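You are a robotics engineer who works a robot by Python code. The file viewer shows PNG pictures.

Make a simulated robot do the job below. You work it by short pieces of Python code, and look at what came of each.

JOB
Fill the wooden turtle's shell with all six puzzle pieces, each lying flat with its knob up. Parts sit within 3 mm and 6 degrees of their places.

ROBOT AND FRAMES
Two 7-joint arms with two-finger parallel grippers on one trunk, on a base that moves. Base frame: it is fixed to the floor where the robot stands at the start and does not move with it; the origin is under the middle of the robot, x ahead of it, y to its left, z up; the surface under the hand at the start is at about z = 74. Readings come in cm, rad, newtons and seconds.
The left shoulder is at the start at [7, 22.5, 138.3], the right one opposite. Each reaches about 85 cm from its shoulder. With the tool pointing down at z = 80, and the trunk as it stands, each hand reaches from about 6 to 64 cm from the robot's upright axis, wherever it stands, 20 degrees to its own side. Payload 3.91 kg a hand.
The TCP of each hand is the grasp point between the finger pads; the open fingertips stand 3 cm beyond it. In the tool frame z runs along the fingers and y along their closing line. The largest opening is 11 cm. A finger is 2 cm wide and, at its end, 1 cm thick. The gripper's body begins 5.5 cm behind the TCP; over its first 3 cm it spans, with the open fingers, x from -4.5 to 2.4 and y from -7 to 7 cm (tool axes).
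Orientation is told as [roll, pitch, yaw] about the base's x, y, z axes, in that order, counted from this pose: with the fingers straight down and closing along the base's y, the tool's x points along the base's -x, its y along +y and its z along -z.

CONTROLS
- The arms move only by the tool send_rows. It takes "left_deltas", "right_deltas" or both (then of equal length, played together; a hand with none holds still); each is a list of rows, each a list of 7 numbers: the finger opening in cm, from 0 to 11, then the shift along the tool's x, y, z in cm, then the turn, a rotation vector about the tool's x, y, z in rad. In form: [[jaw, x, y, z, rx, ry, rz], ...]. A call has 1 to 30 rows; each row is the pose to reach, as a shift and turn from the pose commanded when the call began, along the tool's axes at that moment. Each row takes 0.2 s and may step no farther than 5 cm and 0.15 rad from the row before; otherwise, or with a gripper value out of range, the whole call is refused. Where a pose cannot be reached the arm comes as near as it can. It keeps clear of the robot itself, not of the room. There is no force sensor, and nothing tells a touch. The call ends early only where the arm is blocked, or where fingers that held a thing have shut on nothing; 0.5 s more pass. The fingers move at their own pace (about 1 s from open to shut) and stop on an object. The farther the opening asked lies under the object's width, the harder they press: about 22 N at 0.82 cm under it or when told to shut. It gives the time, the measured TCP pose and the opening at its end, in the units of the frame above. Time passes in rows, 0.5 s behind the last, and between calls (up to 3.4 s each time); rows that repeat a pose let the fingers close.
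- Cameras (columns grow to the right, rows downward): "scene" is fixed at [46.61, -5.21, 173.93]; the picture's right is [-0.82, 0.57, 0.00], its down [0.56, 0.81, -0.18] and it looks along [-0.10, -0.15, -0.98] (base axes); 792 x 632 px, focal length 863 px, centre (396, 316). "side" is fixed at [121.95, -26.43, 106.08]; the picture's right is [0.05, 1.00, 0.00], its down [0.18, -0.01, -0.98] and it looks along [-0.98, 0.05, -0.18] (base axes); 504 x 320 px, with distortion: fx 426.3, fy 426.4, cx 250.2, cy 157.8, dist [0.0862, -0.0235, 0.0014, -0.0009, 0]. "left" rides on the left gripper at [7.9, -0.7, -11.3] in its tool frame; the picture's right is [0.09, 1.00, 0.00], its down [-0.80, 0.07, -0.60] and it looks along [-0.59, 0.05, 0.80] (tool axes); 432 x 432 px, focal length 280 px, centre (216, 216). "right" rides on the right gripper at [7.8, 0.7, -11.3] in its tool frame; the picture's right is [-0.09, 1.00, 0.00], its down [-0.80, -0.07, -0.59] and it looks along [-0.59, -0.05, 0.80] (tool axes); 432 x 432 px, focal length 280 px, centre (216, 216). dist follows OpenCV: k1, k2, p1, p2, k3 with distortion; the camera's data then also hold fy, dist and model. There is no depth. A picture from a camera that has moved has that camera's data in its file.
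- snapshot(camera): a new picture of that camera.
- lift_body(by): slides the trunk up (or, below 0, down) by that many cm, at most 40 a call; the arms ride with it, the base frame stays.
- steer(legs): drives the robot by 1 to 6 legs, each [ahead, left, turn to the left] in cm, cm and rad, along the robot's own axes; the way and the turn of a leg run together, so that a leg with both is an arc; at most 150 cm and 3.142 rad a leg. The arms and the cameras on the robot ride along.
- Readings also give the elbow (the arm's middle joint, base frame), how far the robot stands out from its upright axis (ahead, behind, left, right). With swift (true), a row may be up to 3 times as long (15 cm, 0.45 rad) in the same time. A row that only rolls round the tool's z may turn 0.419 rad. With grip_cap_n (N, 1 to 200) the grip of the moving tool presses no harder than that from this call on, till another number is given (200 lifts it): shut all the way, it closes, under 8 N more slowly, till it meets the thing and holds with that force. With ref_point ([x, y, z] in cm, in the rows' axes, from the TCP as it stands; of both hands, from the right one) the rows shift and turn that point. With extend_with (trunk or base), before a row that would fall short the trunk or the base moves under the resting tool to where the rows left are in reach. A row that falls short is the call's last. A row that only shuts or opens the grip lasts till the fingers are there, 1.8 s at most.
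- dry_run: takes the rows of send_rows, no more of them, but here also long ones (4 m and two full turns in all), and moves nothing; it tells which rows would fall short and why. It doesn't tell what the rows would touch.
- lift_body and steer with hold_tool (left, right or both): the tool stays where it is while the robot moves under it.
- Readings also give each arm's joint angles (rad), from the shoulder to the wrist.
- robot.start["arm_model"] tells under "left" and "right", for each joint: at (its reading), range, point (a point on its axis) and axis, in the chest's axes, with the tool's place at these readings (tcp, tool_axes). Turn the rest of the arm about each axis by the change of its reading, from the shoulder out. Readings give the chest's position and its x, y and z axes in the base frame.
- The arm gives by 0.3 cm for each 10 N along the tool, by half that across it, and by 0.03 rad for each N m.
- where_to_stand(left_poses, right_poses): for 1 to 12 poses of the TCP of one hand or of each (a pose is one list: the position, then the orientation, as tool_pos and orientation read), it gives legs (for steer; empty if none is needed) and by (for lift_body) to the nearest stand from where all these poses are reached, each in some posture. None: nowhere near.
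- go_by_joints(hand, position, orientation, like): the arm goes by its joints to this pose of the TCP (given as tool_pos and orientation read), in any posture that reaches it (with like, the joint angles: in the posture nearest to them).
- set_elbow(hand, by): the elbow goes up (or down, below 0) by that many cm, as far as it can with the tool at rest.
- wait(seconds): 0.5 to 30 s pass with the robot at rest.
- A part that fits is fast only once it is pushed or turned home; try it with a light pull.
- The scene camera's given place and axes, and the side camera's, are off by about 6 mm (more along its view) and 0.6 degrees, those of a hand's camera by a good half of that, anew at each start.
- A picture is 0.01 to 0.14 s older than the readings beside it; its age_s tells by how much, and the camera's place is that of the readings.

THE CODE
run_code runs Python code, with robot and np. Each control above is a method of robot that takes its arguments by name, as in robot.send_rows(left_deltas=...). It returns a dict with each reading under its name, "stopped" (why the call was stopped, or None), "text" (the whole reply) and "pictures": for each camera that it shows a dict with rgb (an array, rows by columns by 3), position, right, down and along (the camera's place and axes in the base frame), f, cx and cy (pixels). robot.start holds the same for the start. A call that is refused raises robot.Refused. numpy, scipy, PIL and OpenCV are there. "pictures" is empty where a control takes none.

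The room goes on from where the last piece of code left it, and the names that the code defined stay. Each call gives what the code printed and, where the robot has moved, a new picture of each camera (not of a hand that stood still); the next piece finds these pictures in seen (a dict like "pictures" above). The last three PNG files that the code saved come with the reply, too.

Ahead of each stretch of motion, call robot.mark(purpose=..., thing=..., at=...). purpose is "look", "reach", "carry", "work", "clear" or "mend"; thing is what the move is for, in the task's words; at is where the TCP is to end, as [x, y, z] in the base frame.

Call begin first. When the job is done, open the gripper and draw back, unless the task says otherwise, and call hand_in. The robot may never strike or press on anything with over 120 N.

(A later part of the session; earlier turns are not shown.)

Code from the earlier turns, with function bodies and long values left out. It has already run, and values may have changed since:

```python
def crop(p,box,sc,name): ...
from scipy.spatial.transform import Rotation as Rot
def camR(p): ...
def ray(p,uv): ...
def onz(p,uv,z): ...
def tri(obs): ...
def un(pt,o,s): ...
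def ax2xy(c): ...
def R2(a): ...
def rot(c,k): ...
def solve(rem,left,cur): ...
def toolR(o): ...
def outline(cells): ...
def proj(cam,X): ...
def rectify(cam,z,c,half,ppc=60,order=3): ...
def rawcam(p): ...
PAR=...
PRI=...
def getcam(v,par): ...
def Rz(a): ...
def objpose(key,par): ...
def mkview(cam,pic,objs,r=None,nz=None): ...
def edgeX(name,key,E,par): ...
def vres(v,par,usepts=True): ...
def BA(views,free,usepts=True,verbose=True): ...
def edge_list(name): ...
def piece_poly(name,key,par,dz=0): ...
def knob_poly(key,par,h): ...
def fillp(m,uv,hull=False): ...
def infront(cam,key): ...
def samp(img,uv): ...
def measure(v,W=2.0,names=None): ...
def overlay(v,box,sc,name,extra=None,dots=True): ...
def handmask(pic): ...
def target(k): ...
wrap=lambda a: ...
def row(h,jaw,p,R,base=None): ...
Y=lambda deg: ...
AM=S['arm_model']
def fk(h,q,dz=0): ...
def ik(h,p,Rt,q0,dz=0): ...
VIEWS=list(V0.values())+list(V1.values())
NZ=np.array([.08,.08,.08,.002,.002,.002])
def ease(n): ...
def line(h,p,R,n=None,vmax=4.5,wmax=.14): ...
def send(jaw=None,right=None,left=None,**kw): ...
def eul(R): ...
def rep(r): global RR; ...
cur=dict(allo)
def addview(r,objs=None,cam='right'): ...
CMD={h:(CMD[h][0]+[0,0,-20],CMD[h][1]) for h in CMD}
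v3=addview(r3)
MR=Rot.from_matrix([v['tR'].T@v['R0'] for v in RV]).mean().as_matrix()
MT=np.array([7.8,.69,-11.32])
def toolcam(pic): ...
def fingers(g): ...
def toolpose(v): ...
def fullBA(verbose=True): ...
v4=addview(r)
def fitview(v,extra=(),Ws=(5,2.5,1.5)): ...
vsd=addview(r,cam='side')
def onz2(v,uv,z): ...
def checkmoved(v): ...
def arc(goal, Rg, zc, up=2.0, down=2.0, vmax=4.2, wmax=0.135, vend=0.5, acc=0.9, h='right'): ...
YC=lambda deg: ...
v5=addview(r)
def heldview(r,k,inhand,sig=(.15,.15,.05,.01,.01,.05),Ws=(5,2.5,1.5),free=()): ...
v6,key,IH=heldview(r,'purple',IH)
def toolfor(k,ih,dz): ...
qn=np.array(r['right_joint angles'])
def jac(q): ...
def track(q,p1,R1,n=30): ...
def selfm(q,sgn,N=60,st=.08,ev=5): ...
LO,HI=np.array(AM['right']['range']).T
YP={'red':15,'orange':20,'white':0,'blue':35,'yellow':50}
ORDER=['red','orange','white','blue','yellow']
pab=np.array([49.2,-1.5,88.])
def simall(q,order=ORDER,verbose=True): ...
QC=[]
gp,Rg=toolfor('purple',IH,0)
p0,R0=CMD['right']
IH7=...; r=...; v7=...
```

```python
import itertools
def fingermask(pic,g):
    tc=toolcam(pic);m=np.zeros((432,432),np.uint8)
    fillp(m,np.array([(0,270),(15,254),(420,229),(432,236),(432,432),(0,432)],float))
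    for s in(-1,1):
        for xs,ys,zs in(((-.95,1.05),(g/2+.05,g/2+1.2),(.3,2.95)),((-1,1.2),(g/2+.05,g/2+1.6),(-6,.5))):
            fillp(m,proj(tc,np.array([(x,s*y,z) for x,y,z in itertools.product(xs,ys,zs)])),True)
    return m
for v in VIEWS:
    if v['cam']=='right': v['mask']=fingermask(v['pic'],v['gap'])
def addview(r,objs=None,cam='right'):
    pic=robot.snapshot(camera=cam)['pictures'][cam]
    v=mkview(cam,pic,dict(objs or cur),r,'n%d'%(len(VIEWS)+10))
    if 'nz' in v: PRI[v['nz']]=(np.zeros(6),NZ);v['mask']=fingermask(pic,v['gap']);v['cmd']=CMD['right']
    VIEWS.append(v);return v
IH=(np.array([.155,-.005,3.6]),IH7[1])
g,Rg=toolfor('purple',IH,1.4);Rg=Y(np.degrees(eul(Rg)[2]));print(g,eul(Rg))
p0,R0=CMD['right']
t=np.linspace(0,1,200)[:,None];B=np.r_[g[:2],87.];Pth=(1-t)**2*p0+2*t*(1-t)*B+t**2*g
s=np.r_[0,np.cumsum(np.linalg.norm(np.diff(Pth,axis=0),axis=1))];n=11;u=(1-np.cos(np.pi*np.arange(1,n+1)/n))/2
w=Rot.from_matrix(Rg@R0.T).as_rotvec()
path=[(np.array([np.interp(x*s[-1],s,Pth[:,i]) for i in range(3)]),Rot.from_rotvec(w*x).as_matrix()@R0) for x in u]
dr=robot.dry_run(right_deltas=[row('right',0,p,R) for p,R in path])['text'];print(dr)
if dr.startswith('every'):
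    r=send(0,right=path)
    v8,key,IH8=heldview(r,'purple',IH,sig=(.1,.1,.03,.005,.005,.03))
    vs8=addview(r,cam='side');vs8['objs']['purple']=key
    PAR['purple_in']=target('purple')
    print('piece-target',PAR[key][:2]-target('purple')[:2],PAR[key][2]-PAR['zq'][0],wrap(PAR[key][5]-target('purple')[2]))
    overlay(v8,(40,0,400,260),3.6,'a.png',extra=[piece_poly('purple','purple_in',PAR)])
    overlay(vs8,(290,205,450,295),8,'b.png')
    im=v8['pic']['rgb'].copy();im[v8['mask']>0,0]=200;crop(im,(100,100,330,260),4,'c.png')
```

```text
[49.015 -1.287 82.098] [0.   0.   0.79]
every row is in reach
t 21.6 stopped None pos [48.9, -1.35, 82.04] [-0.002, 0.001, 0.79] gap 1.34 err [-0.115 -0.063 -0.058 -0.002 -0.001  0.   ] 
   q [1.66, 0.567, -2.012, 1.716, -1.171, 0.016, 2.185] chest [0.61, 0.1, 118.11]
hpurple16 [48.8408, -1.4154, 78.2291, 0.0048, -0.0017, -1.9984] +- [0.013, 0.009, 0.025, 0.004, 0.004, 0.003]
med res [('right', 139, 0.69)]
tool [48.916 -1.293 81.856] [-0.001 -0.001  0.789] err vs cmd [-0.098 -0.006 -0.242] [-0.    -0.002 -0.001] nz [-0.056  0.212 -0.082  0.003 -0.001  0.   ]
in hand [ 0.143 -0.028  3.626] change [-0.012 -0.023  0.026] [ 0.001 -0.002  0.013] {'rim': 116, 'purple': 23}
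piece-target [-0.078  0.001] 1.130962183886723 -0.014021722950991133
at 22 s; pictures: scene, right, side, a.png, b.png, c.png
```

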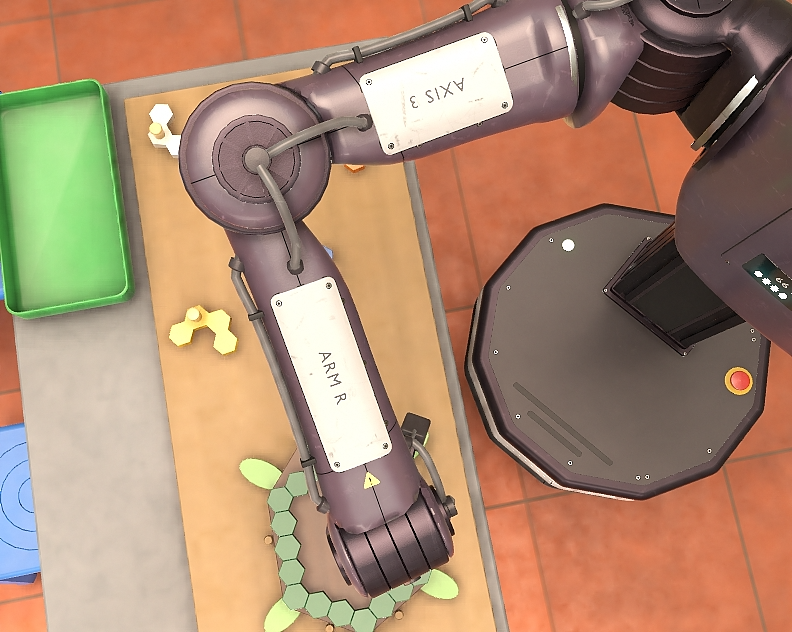

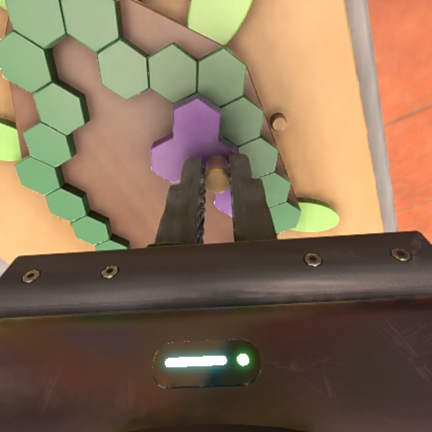

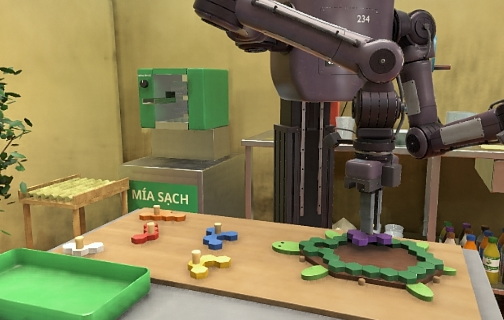

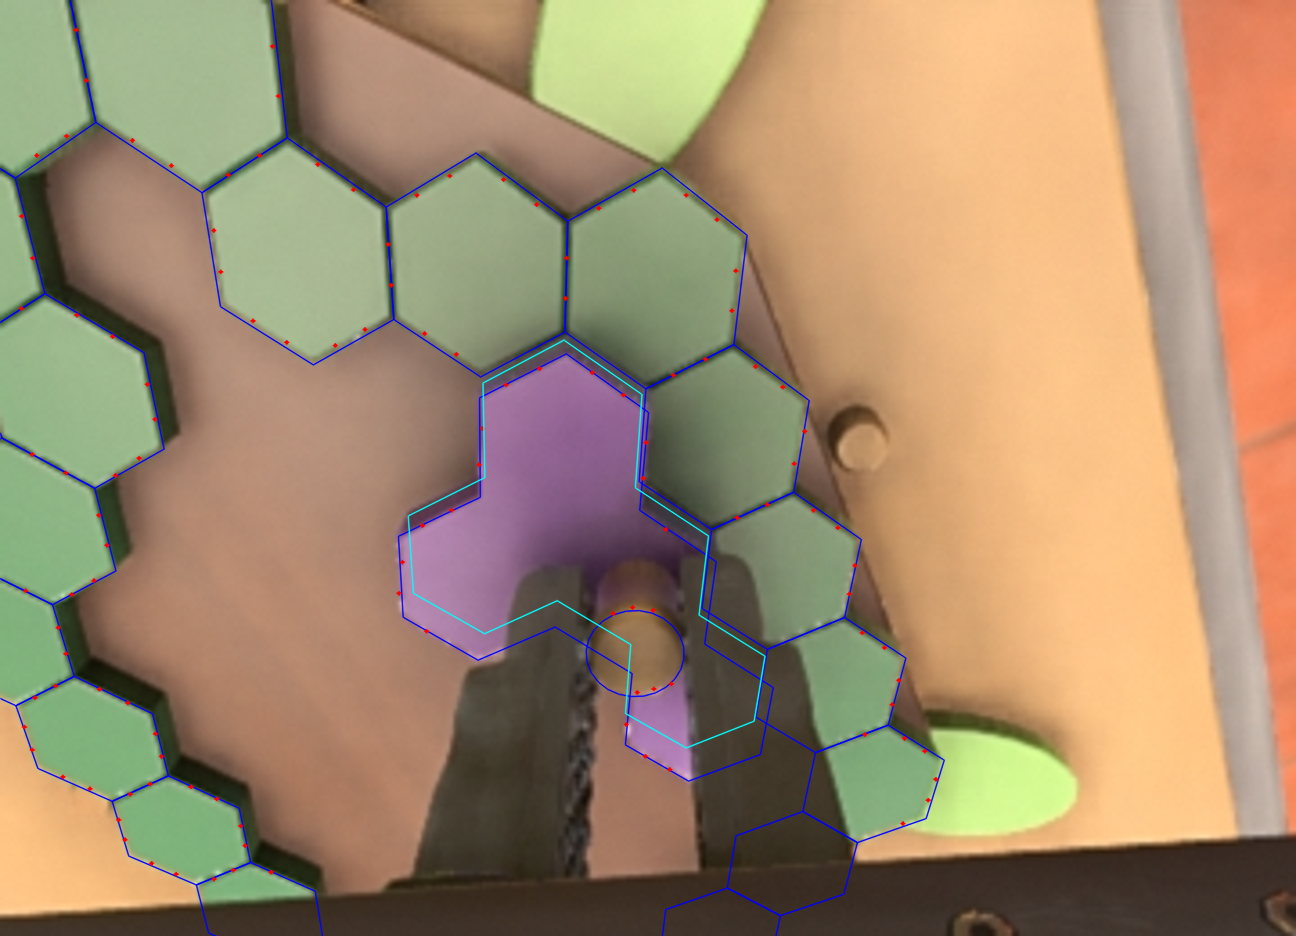

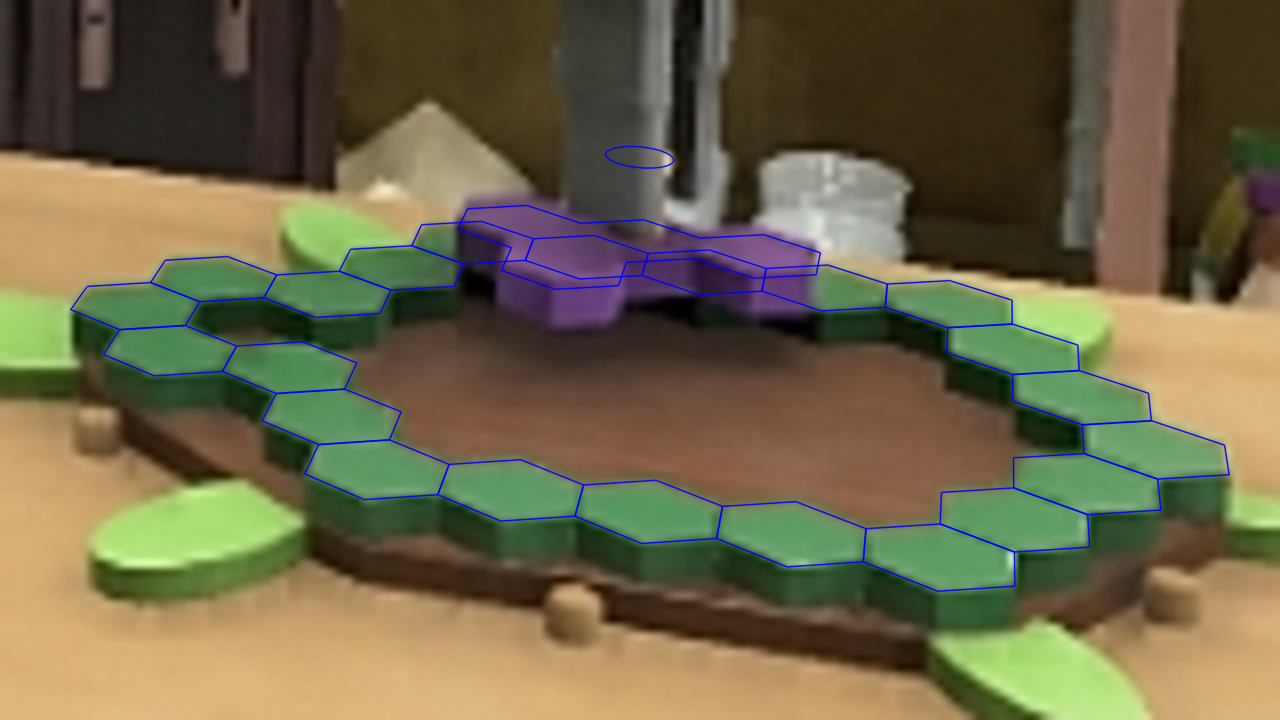

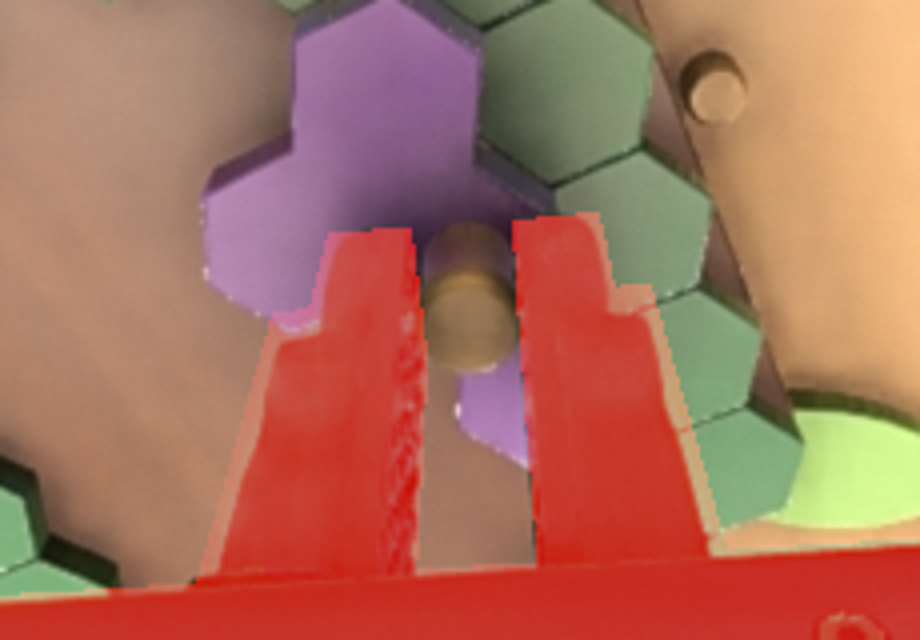

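```python
def fingermask_ext(v,tp,tR,g):
    cam=getcam(v,PAR);m=np.zeros(v['img'].shape[:2],np.uint8)
    for s in(-1,1):
        for xs,ys,zs in(((-1,1.05),(g/2,g/2+1.2),(.3,3)),((-1.1,1.2),(g/2,g/2+1.6),(-6,.5))):
            fillp(m,proj(cam,np.array([(x,s*y,z) for x,y,z in itertools.product(xs,ys,zs)])@tR.T+tp),True)
    return m
vs8['mask']=fingermask_ext(vs8,*toolpose(v8),1.34)
# residual against the visibility of the side face
for nm_sel in('rim','pieces'):
    A=[]
    for v in (v3,v4,v5,v6,v7,v8):
        cam=getcam(v,PAR)
        for nm,E in v['edges'].items():
            if (nm=='rim')!=(nm_sel=='rim'): continue
            X=edgeX(nm,v['objs'][nm],E,PAR);t,R=objpose(v['objs'][nm],PAR)
            uv=proj(cam,X);sc=((proj(cam,X+np.c_[E['n'],np.zeros(len(X))]@R.T*.01)-uv)*E['ni']).sum(1)/.01
            A.append(np.c_[E['vis'],((E['m']-uv)*E['ni']).sum(1)/sc,E['kind']])
    A=np.vstack(A)
    for kind in(0,1,2):
        print(nm_sel,kind,[(round(a,1),int(s.sum()),round(float(np.median(A[s,1])),3)) for a in np.arange(-.6,.6,.15).tolist() for s in [(A[:,0]>=a)&(A[:,0]<a+.15)&(A[:,2]==kind)] if s.sum()>2])
crop(vs8['pic'],(335,215,405,260),16,'a.png')
crop(v8['pic'],(90,30,290,200),6,'b.png')
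```

```text
rim 0 [(-0.6, 20, 0.034), (-0.4, 12, -0.0), (-0.3, 22, 0.029), (-0.1, 8, -0.015), (0.0, 26, -0.008), (0.2, 17, 0.001), (0.3, 17, 0.013), (0.5, 13, 0.035)]
rim 1 [(-0.6, 7, 0.004), (-0.4, 10, 0.005), (-0.3, 10, 0.004), (0.0, 6, -0.004)]
rim 2 []
pieces 0 [(-0.6, 17, 0.006), (-0.4, 28, 0.007), (-0.3, 29, 0.011), (-0.1, 42, 0.001), (0.0, 28, -0.009), (0.2, 67, -0.003), (0.3, 13, 0.003), (0.5, 10, -0.007)]
pieces 1 []
pieces 2 [(-0.6, 16, -0.04), (-0.4, 19, -0.002), (-0.3, 17, -0.007), (-0.1, 13, 0.003), (0.0, 13, 0.02), (0.2, 20, -0.0), (0.3, 18, 0.012), (0.5, 7, 0.003)]
at 22 s; pictures: a.png, b.png
```

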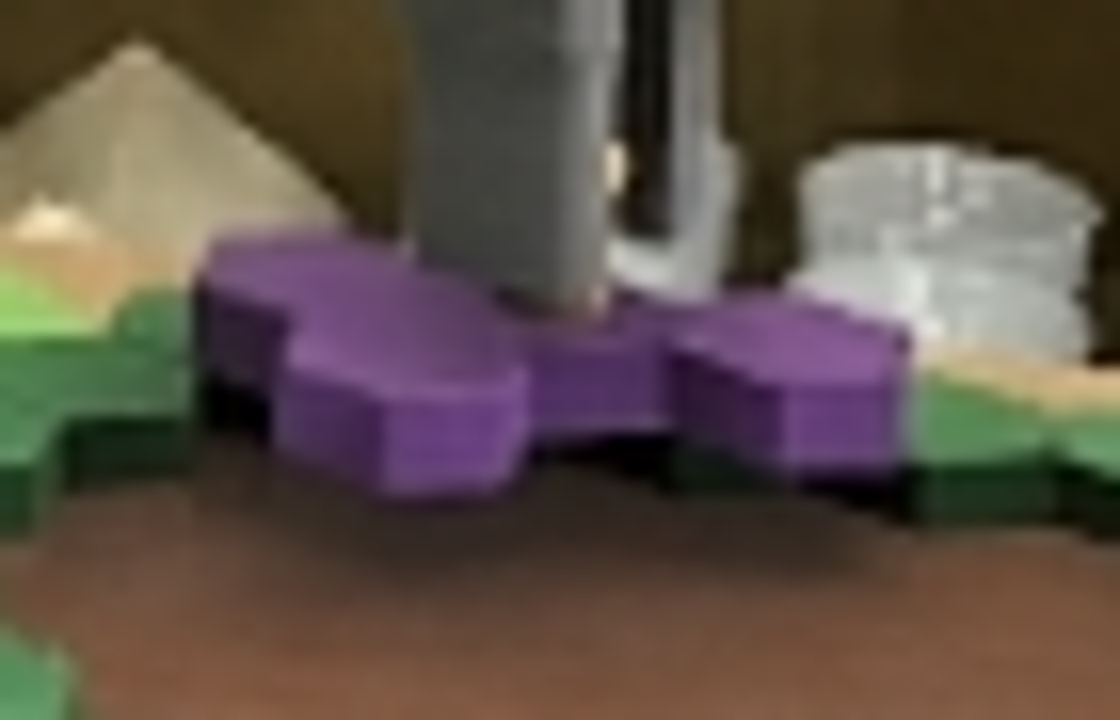

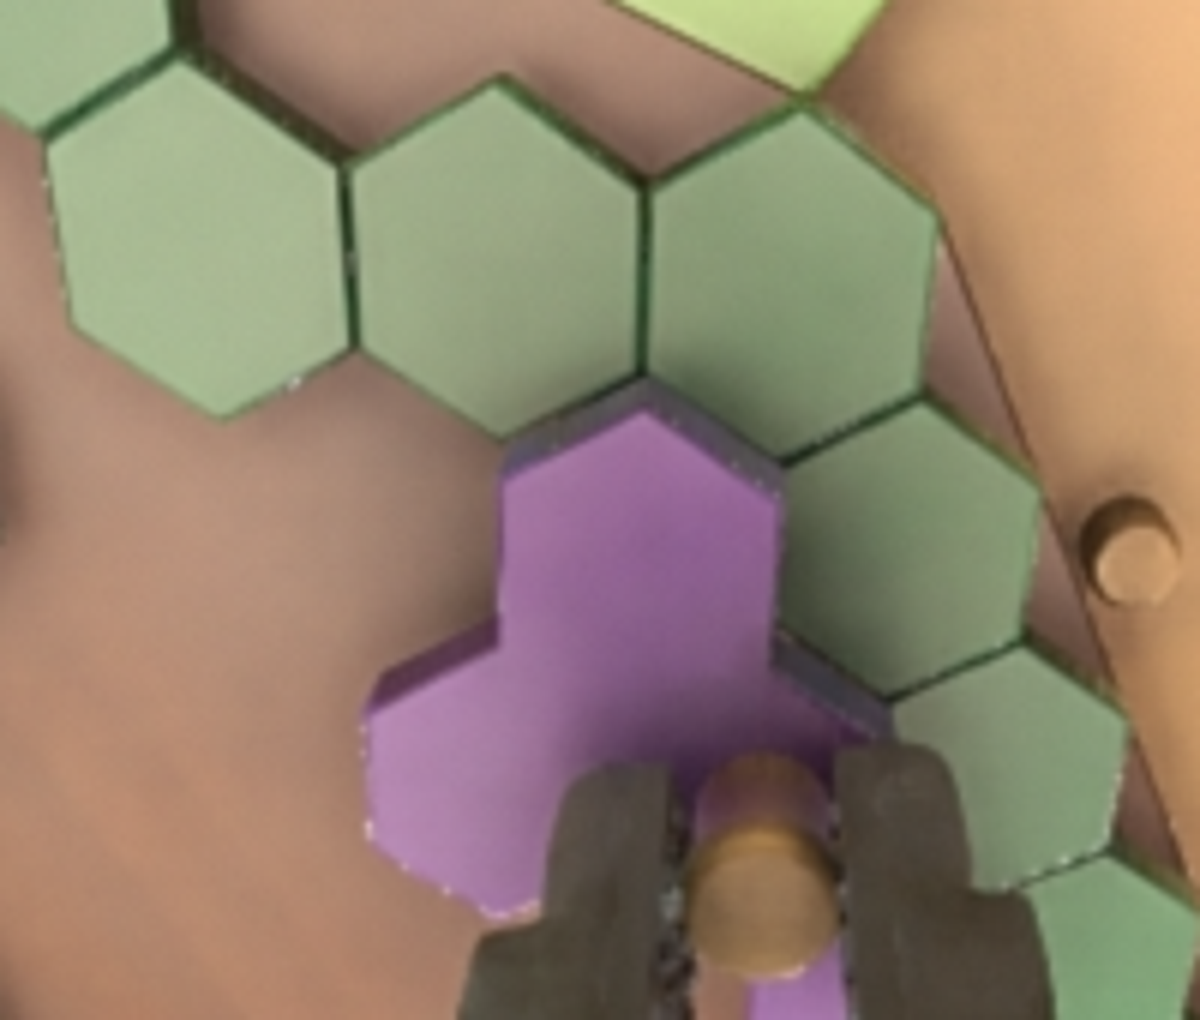

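```python
_getcam=getcam;_proj=proj
for c in('scene','side','left','right'):
    PAR[c]=np.r_[PAR[c][:6],0,0];PRI[c]=(np.r_[PRI[c][0][:6],0,0],np.r_[PRI[c][1][:6],.01,.02])
def getcam(v,par):
    p=v['pic'];R=v['R0'];C=v['C0'];o=par[v['cam']]
    C=C+R@o[:3];R=R@Rot.from_rotvec(o[3:6]).as_matrix()
    if v.get('nz') in par:
        n=par[v['nz']];Rn=Rot.from_rotvec(n[3:]).as_matrix()
        C=v['tp']+Rn@(C-v['tp'])+n[:3];R=Rn@R
    return C,R,dict(p,f=p['f']*(1+o[6]),k1=o[7])
def toolcam(pic):
    o=PAR['right'];return (MT+MR@o[:3],MR@Rot.from_rotvec(o[3:6]).as_matrix(),pic and dict(pic,f=pic['f']*(1+o[6]),k1=o[7]))
def proj(cam,X):
    C,R,p=cam
    Yc=(np.asarray(X)-C)@R; n=Yc[...,:2]/Yc[...,2:]
    if 'dist' in p:
        k1,k2,p1,p2,k3=p['dist'];x,y=n[...,0],n[...,1];r2=x*x+y*y;g=1+k1*r2+k2*r2**2
        n=np.stack([x*g+2*p1*x*y+p2*(r2+2*x*x),y*g+p1*(r2+2*y*y)+2*p2*x*y],-1)
    n=n*(1+p.get('k1',0)*np.minimum((n*n).sum(-1,keepdims=True),2))
    return n*p['f']+[p['cx'],p['cy']]
SAVE={k:x.copy() for k,x in PAR.items()}
for v in (v6,v7): 
    kk=v['objs']['purple'];PRI[kk]=(PAR[kk].copy(),np.array([1,1,1,.005,.005,1]))
PRI[key]=(np.r_[PAR[key][:3],0,0,PAR[key][5]],np.array([1,1,1,.005,.005,1]))
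for W in(2,1.5):
    for v in VIEWS:
        if v is not vsd: measure(v,W if v is vs8 else 1.5)
    fullBA(2*(W<2))
for v in VIEWS:
    if v['cam']=='right':
        tp,tR=toolpose(v);print(tp-v['tp'],tp-v['cmd'][0] if 'cmd' in v else '',tR.T@(objpose(v['objs'].get('purple','purple'),PAR)[0]-tp))
print('piece-target',PAR[key][:2]-target('purple')[:2],PAR[key][2]-PAR['zr'][0],wrap(PAR[key][5]-target('purple')[2]))
```

```text
scene [0.2655, 0.3691, 0.7418, 0.0023, 0.0074, -0.005, -0.0059, 0.0055] +- [0.167, 0.159, 0.596, 0.001, 0.002, 0.002, 0.006, 0.004]
side [-0.1135, 0.2346, 0.6908, 0.0033, 0.0014, 0.0047, -0.0029, 0.0018] +- [0.17, 0.129, 0.317, 0.001, 0.002, 0.001, 0.004, 0.004]
left [-0.127, 0.3191, 0.7319, -0.0028, -0.0006, -0.0022, -0.0007, -0.0005] +- [0.1, 0.12, 0.174, 0.002, 0.002, 0.002, 0.004, 0.002]
right [-0.0454, 0.3492, 0.0625, 0.0006, -0.0003, -0.0029, 0.001, 0.0036] +- [0.029, 0.083, 0.102, 0.001, 0.001, 0.002, 0.002, 0.001]
pitch [2.5935] +- [0.004]
zp [76.1832] +- [0.113]
zr [76.9045] +- [0.113]
hk [1.927] +- [0.008]
rk [0.7276] +- [0.002]
ins [0.0617] +- [0.002]
rins [0.0573] +- [0.001]
T [48.9831, -12.798, 0.1103] +- [0.078, 0.068, 0.002]
blue [41.1211, -28.9434, -2.6955] +- [0.074, 0.056, 0.002]
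hpurple14 [49.5572, -37.9471, 76.0262, 0.0076, -0.0103, -2.1763] +- [0.084, 0.067, 0.128, 0.005, 0.004, 0.005]
hpurple15 [49.1982, -19.0727, 86.2572, 0.0034, 0.0016, -1.987] +- [0.079, 0.067, 0.117, 0.004, 0.004, 0.004]
hpurple16 [48.9018, -1.5202, 78.3589, 0.0002, -0.0016, -1.9952] +- [0.084, 0.078, 0.115, 0.004, 0.004, 0.004]
orange [27.9595, -42.929, -1.7617] +- [0.08, 0.055, 0.002]
purple [47.9236, -43.4519, -2.1323] +- [0.082, 0.059, 0.003]
purple2 [49.4208, -37.8833, -2.1754] +- [0.08, 0.06, 0.003]
red [39.9032, -42.0991, -0.8542] +- [0.079, 0.055, 0.002]
white [46.4769, -53.4504, -2.1786] +- [0.089, 0.063, 0.003]
yellow [54.5788, -32.1909, 0.258] +- [0.08, 0.064, 0.002]
n0right [0.1276, -0.0586, -0.0698, -0.0005, -0.0008, 0.0] +- [0.054, 0.055, 0.046, 0.001, 0.002, 0.001]
n0left [0.0196, -0.0011, 0.004, 0.0, -0.0006, -0.0006] +- [0.061, 0.06, 0.063, 0.002, 0.002, 0.001]
n1left [0.0312, 0.0009, -0.0154, -0.0003, 0.0003, 0.0009] +- [0.061, 0.061, 0.063, 0.002, 0.002, 0.001]
n1right [0.003, -0.088, 0.0226, -0.0009, 0.0011, 0.0017] +- [0.048, 0.042, 0.04, 0.001, 0.001, 0.001]
n17 [-0.0256, -0.0235, 0.099, 0.0018, -0.0007, 0.0016] +- [0.048, 0.04, 0.044, 0.001, 0.001, 0.001]
n18 [0.0319, -0.0581, -0.0495, -0.0012, -0.0012, -0.0009] +- [0.035, 0.033, 0.031, 0.001, 0.002, 0.001]
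n19 [-0.1193, 0.0579, 0.0794, 0.0004, 0.0012, -0.0004] +- [0.035, 0.034, 0.037, 0.002, 0.002, 0.001]
n22 [-0.0744, 0.0879, -0.0181, -0.0018, 0.0003, -0.0011] +- [0.032, 0.032, 0.037, 0.002, 0.002, 0.001]
n23 [0.0059, 0.0022, 0.0343, 0.0, 0.0005, -0.0001] +- [0.035, 0.042, 0.05, 0.002, 0.002, 0.002]
n24 [-0.018, -0.0101, 0.0003, -0.0008, 0.0008, -0.0005] +- [0.04, 0.041, 0.032, 0.001, 0.002, 0.001]
n25 [0.0212, 0.0836, -0.0724, 0.0017, -0.0003, -0.0002] +- [0.055, 0.052, 0.036, 0.001, 0.001, 0.001]
med res [('scene', 457, 0.43), ('right', 216, 0.38), ('left', 229, 0.5), ('side', 427, 0.26), ('scene', 214, 0.52), ('left', 176, 0.42), ('right', 282, 0.64), ('right', 262, 0.62), ('right', 148, 0.49), ('right', 55, 0.83), ('scene', 468, 0.42), ('right', 52, 0.57), ('right', 41, 0.47), ('right', 145, 0.63), ('right', 139, 0.65), ('side', 380, 0.28)]
[ 0.056 -0.062  0.067]  [-13.318   7.384  29.604]
[-0.017 -0.032  0.11 ]  [-0.104 -3.742 29.537]
[ 0.096 -0.067  0.082] [-0.179  0.095  0.212] [-0.455 -0.6   29.646]
[ 0.064 -0.004 -0.067] [-0.261  0.118  0.323] [-0.435 -0.616  9.758]
[ 0.004 -0.02  -0.036] [-0.196  0.165 -0.02 ] [-0.011 -0.005  3.12 ]
[ 0.174 -0.007  0.008] [-0.084  0.124  0.114] [0.038 0.085 3.554]
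[0.127 0.105 0.065] [0.009 0.145 0.121] [ 0.049 -0.013  3.719]
[ 0.06  -0.076 -0.035] [ 0.04  -0.016 -0.045] [ 0.058 -0.011  3.698]
[ 0.093 -0.072 -0.174] [-0.021 -0.135 -0.232] [0.133 0.    3.507]
piece-target [-0.134 -0.027] 1.4543698672323444 -0.011144332718516559
at 22 s; pictures: none, as the robot has not moved
```

```python
def dropkind(v,nm,kind):
    E=v['edges'].get(nm)
    if E: v['edges'][nm]={a:b[E['kind']!=kind] for a,b in E.items()}
def hover(r,k,inhand,Ws=(4,2,1.5),show=True,zs=.04):
    v=addview(r);key='h%s%d'%(k,len(VIEWS));v['objs'][k]=key
    vs=addview(r,cam='side');vs['objs'][k]=key
    def setp():
        tp,tR=toolpose(v);t=tp+tR@inhand[0];R=tR@inhand[1]
        yaw=np.arctan2(R[1,0],R[0,0]);w=Rot.from_matrix(R@Rz(-yaw)).as_rotvec()
        return np.r_[t,w[:2],yaw]
    PAR[key]=setp()
    for W in (6,)+Ws:
        measure(v,W,['rim']);BA([v],[v['nz']],usepts=False,verbose=False);PAR[key]=setp()
    PRI[key]=(PAR[key].copy(),np.array([.2,.2,zs,.006,.006,.05]))
    vs['mask']=fingermask_ext(vs,*toolpose(v),v['gap'])
    for W in Ws:
        measure(v,W,[k]);dropkind(v,k,2);measure(vs,min(W,2),[k]);dropkind(vs,k,2)
        BA([v,vs],[key],usepts=False,verbose=W==Ws[-1])
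    tp,tR=toolpose(v);t,R=objpose(key,PAR);ih=(tR.T@(t-tp),tR.T@R)
    print('tool',tp,eul(tR),'err vs cmd',tp-v['cmd'][0],Rot.from_matrix(tR@v['cmd'][1].T).as_rotvec())
    print('in hand',ih[0],'change',ih[0]-inhand[0],Rot.from_matrix(ih[1]@inhand[1].T).as_rotvec(),{n:len(e['u']) for n,e in v['edges'].items()})
    x=target(k);e=np.r_[PAR[key][:2]-x[:2],PAR[key][2]-PAR['zq'][0],wrap(PAR[key][5]-x[2])]
    print('PIECE-TARGET',e)
    if show:
        PAR['tgt_in']=x
        overlay(v,(70,30,370,250),4,'a.png',extra=[piece_poly(k,'tgt_in',PAR)])
        vv=dict(vs,objs={k:key});overlay(vv,(290,205,450,295),7,'b.png',dots=False)
    return v,key,ih,e
PAR['zq']=PAR['zr']+.2
IH=(np.array([.12,0,3.53]),IH8[1])
v9,key,IH9,e=hover(r,'purple',IH)
print(v9['C0'],v8['C0'],np.abs(v9['img']-v8['img']).mean())
```

```text
hpurple18 [48.9131, -1.5146, 78.3659, -0.0011, 0.0028, -1.9972] +- [0.012, 0.008, 0.02, 0.005, 0.005, 0.004]
med res [('right', 133, 0.61), ('side', 22, 0.33)]
tool [48.994 -1.423 81.856] [-0.002 -0.     0.788] err vs cmd [-0.02  -0.136 -0.242] [-0.001 -0.001 -0.002]
in hand [ 0.122 -0.001  3.49 ] change [ 0.002 -0.001 -0.04 ] [ 0.001  0.007 -0.002] {'rim': 116, 'purple': 17}
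PIECE-TARGET [-0.123 -0.021  1.261 -0.013]
[42.98 -6.52 93.27] [42.98 -6.52 93.27] 1.392820144604481
at 22 s; pictures: a.png, b.png
```

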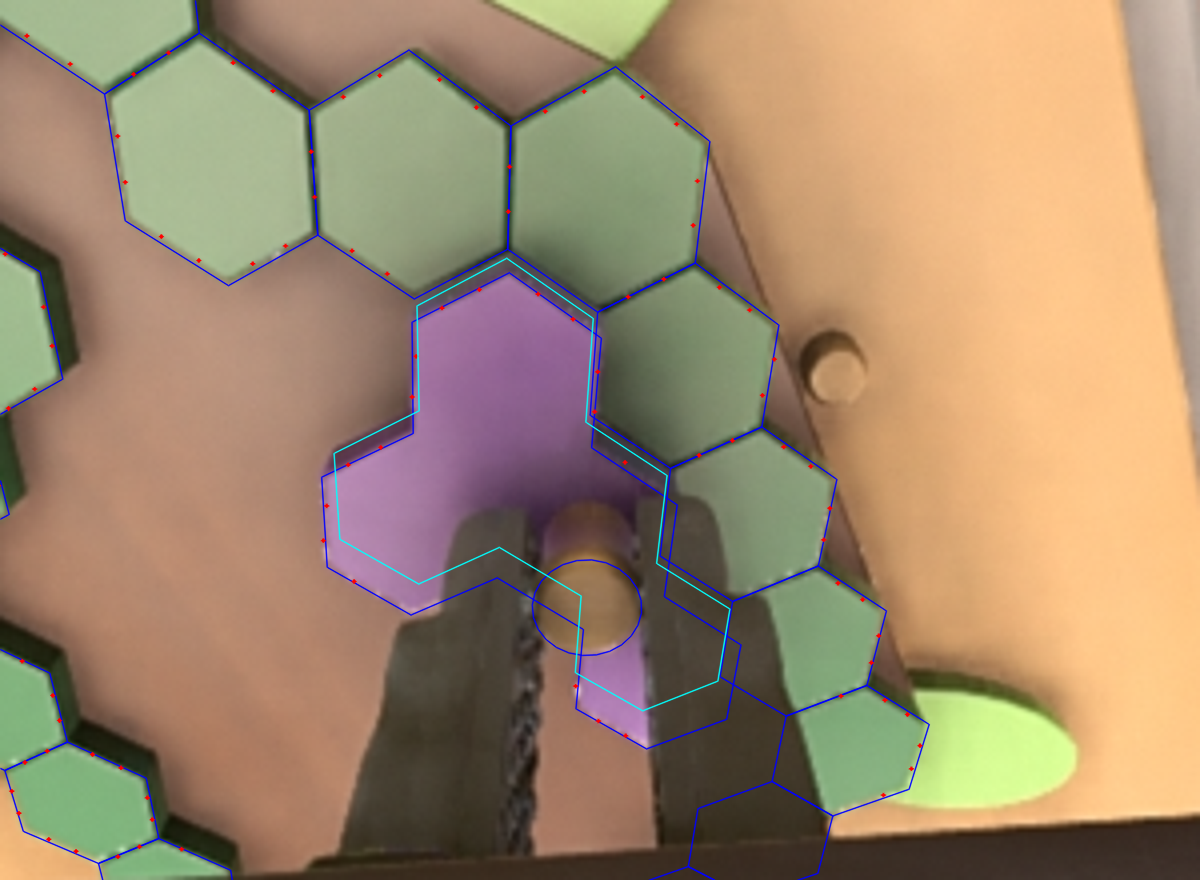

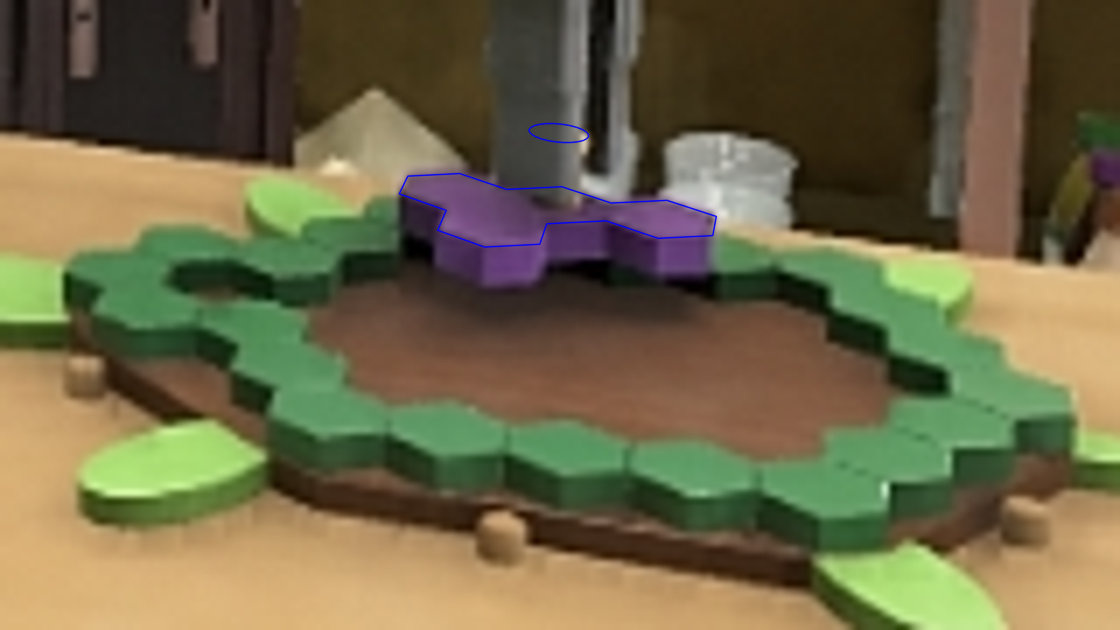

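```python
def lower(e,key,v,fr=(.06,.18,.4,.68,.9,1),extra=0.0,bias=(0,0)):
    p0,R0=CMD['right'];tp,_=toolpose(v);t=PAR[key][:3]
    Rc=Rz(-e[3]);d=Rc@(tp-t)-(tp-t)+[-e[0]+bias[0],-e[1]+bias[1],0]
    return send(0,right=[(p0+d-[0,0,f*(e[2]+extra)],Rc@R0) for f in fr])
r=lower(e,key,v9)
v10,key,IH10,e=hover(r,'purple',IH9)
```

```text
t 23.1 stopped None pos [49.07, -1.21, 80.94] [0.0, 0.002, 0.803] gap 1.34 err [-0.066  0.055  0.104 -0.001  0.001 -0.   ] 
   q [1.639, 0.557, -2.021, 1.691, -1.155, 0.007, 2.161] chest [0.62, 0.09, 118.11]
hpurple20 [49.0563, -1.4578, 77.3718, 0.0019, 0.0048, -1.9893] +- [0.011, 0.008, 0.021, 0.005, 0.005, 0.003]
med res [('right', 123, 0.55), ('side', 22, 0.37)]
tool [49.139 -1.377 80.843] [-0.001  0.002  0.803] err vs cmd [ 0.003 -0.112  0.007] [-0.002  0.001 -0.   ]
in hand [0.109 0.006 3.472] change [-0.013  0.008 -0.019] [-0.003 -0.003  0.007] {'rim': 106, 'purple': 17}
PIECE-TARGET [ 0.021  0.036  0.267 -0.005]
at 23 s; pictures: scene, right, side, a.png, b.png
```

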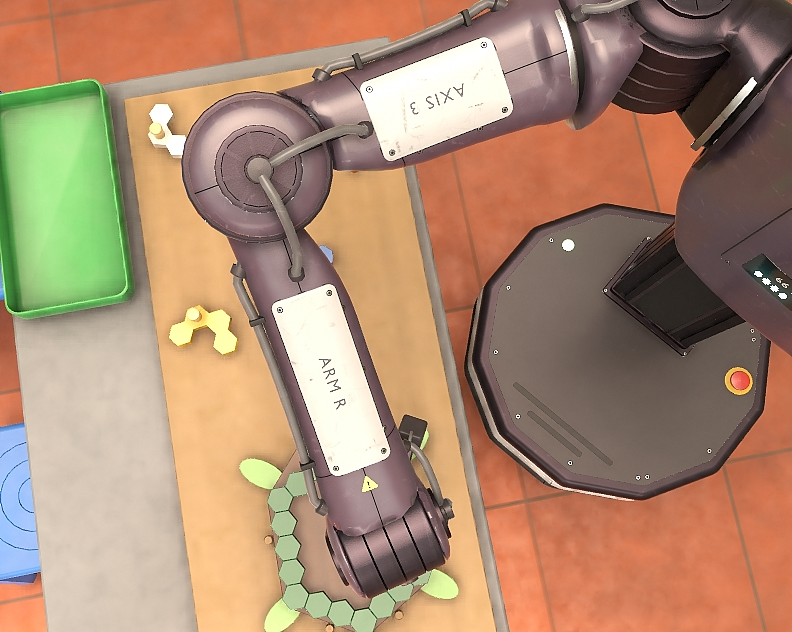

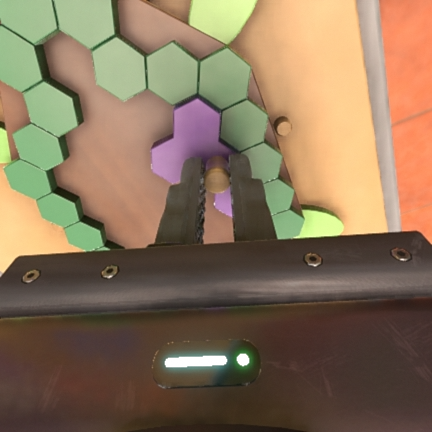

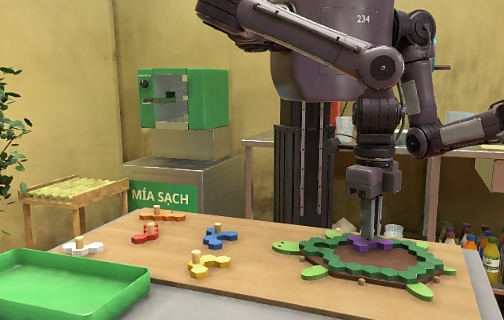

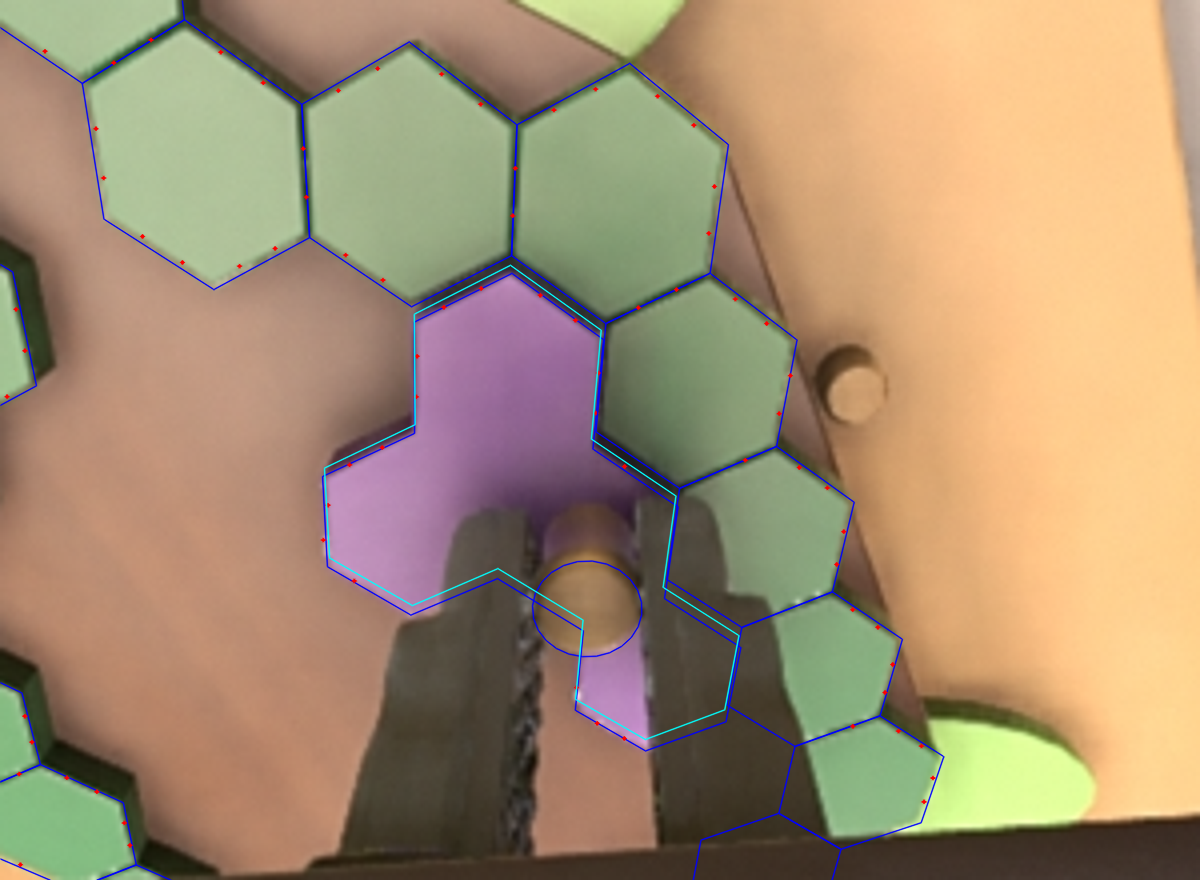

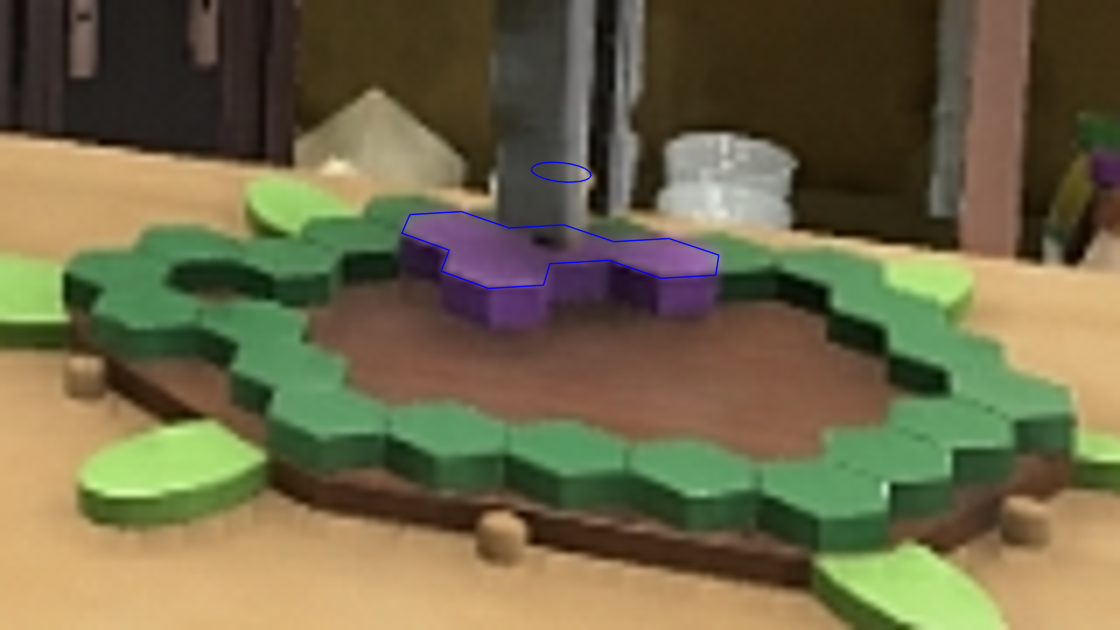

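```python
r=lower(e,key,v10,fr=(.5,1))
v11,key,IH11,e=hover(r,'purple',IH10)
```

```text
t 24.1 stopped None pos [49.03, -1.28, 80.73] [-0.004, 0.003, 0.809] gap 1.34 err [-0.085  0.02   0.161 -0.005 -0.001  0.001] 
   q [1.634, 0.552, -2.023, 1.684, -1.152, 0.002, 2.154] chest [0.61, 0.09, 118.11]
hpurple22 [49.1106, -1.4166, 77.0958, 0.0036, 0.0025, -1.9827] +- [0.011, 0.008, 0.02, 0.005, 0.005, 0.004]
med res [('right', 118, 0.58), ('side', 22, 0.36)]
tool [49.189 -1.325 80.567] [-0.004  0.001  0.807] err vs cmd [ 0.074 -0.025 -0.002] [-0.004 -0.002 -0.001]
in hand [0.115 0.008 3.471] change [ 0.006  0.002 -0.   ] [-0.003 -0.003 -0.002] {'rim': 101, 'purple': 17}
PIECE-TARGET [ 0.075  0.077 -0.009  0.001]
at 24 s; pictures: scene, side, a.png, b.png
```

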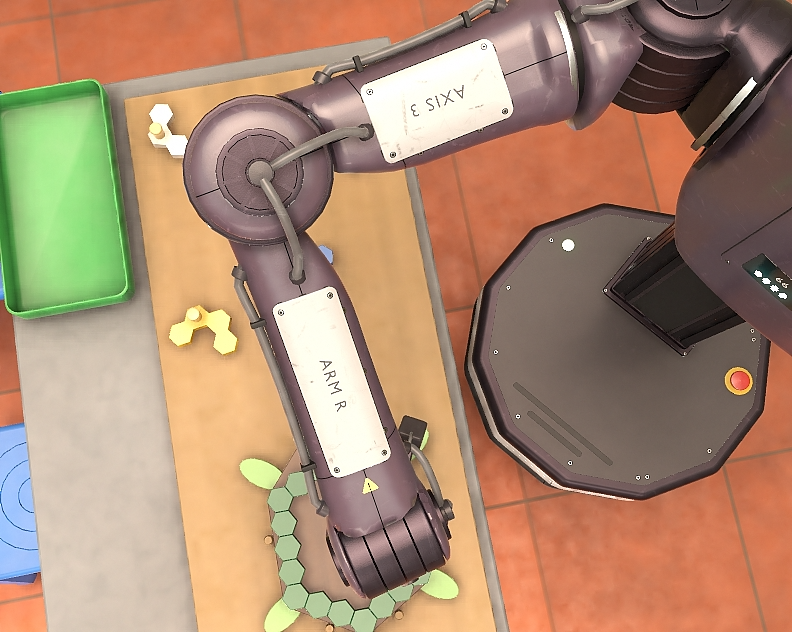

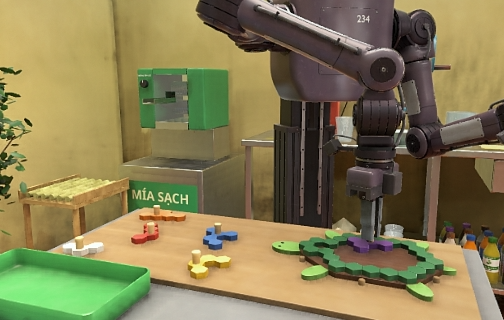

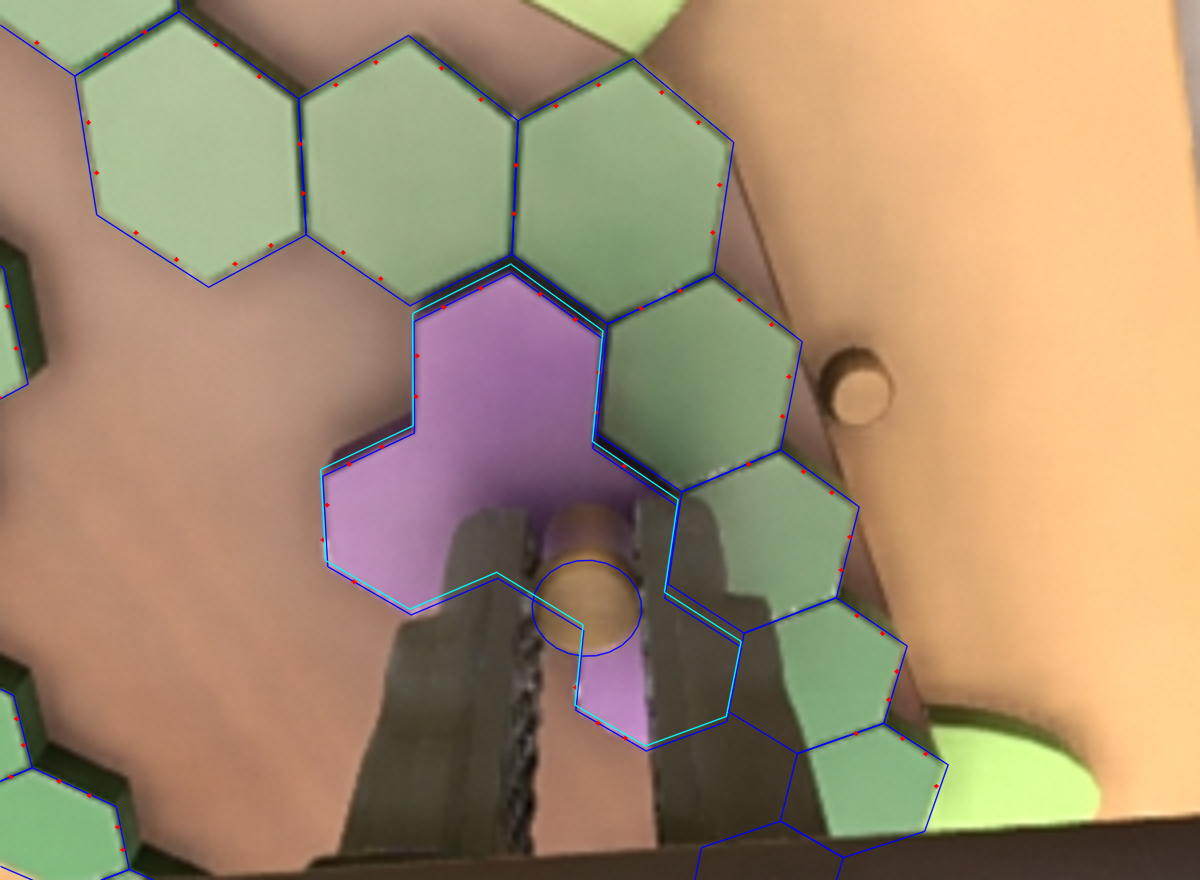

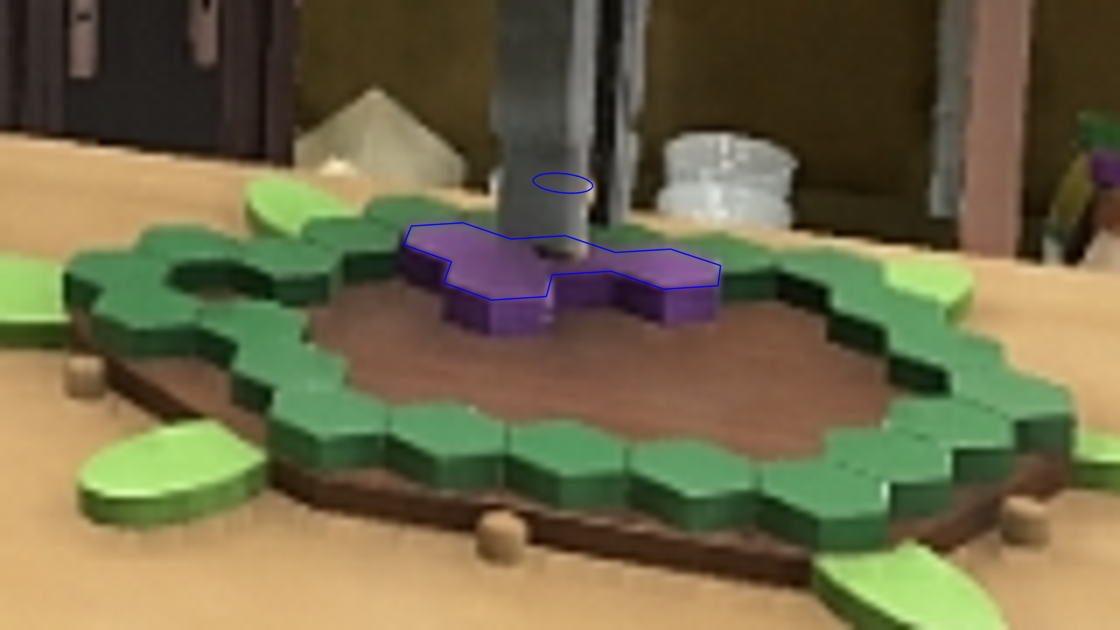

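```python
print(PAR[v11['nz']],PAR[v10['nz']],v11['C0'],v10['C0'])
for i in range(4):
    measure(v11,3,['rim']);E=v11['edges']['rim'];E['sig']=np.where(E['kind']==1,.3,.8);BA([v11],[v11['nz']],usepts=False,verbose=False);print(toolpose(v11)[0],(E['kind']==1).sum())
for i in range(2):
    measure(v11,1.5,['rim']);E=v11['edges']['rim'];E['sig']=np.where(E['kind']==1,.15,.4);BA([v11],[v11['nz']],usepts=False,verbose=False);print(toolpose(v11)[0],(E['kind']==1).sum())
overlay(v11,(0,0,320,260),4.5,'a.png')
```

```text
[-0.031  0.029  0.031  0.001 -0.    -0.   ] [ 0.155  0.062  0.019  0.001 -0.002 -0.001] [43.31 -6.46 91.87] [43.1  -6.55 92.17]
[49.189 -1.323 80.559] 23
[49.189 -1.323 80.559] 23
[49.189 -1.323 80.559] 23
[49.189 -1.323 80.559] 23
[49.188 -1.325 80.555] 23
[49.188 -1.325 80.555] 23
at 24 s; pictures: a.png
```

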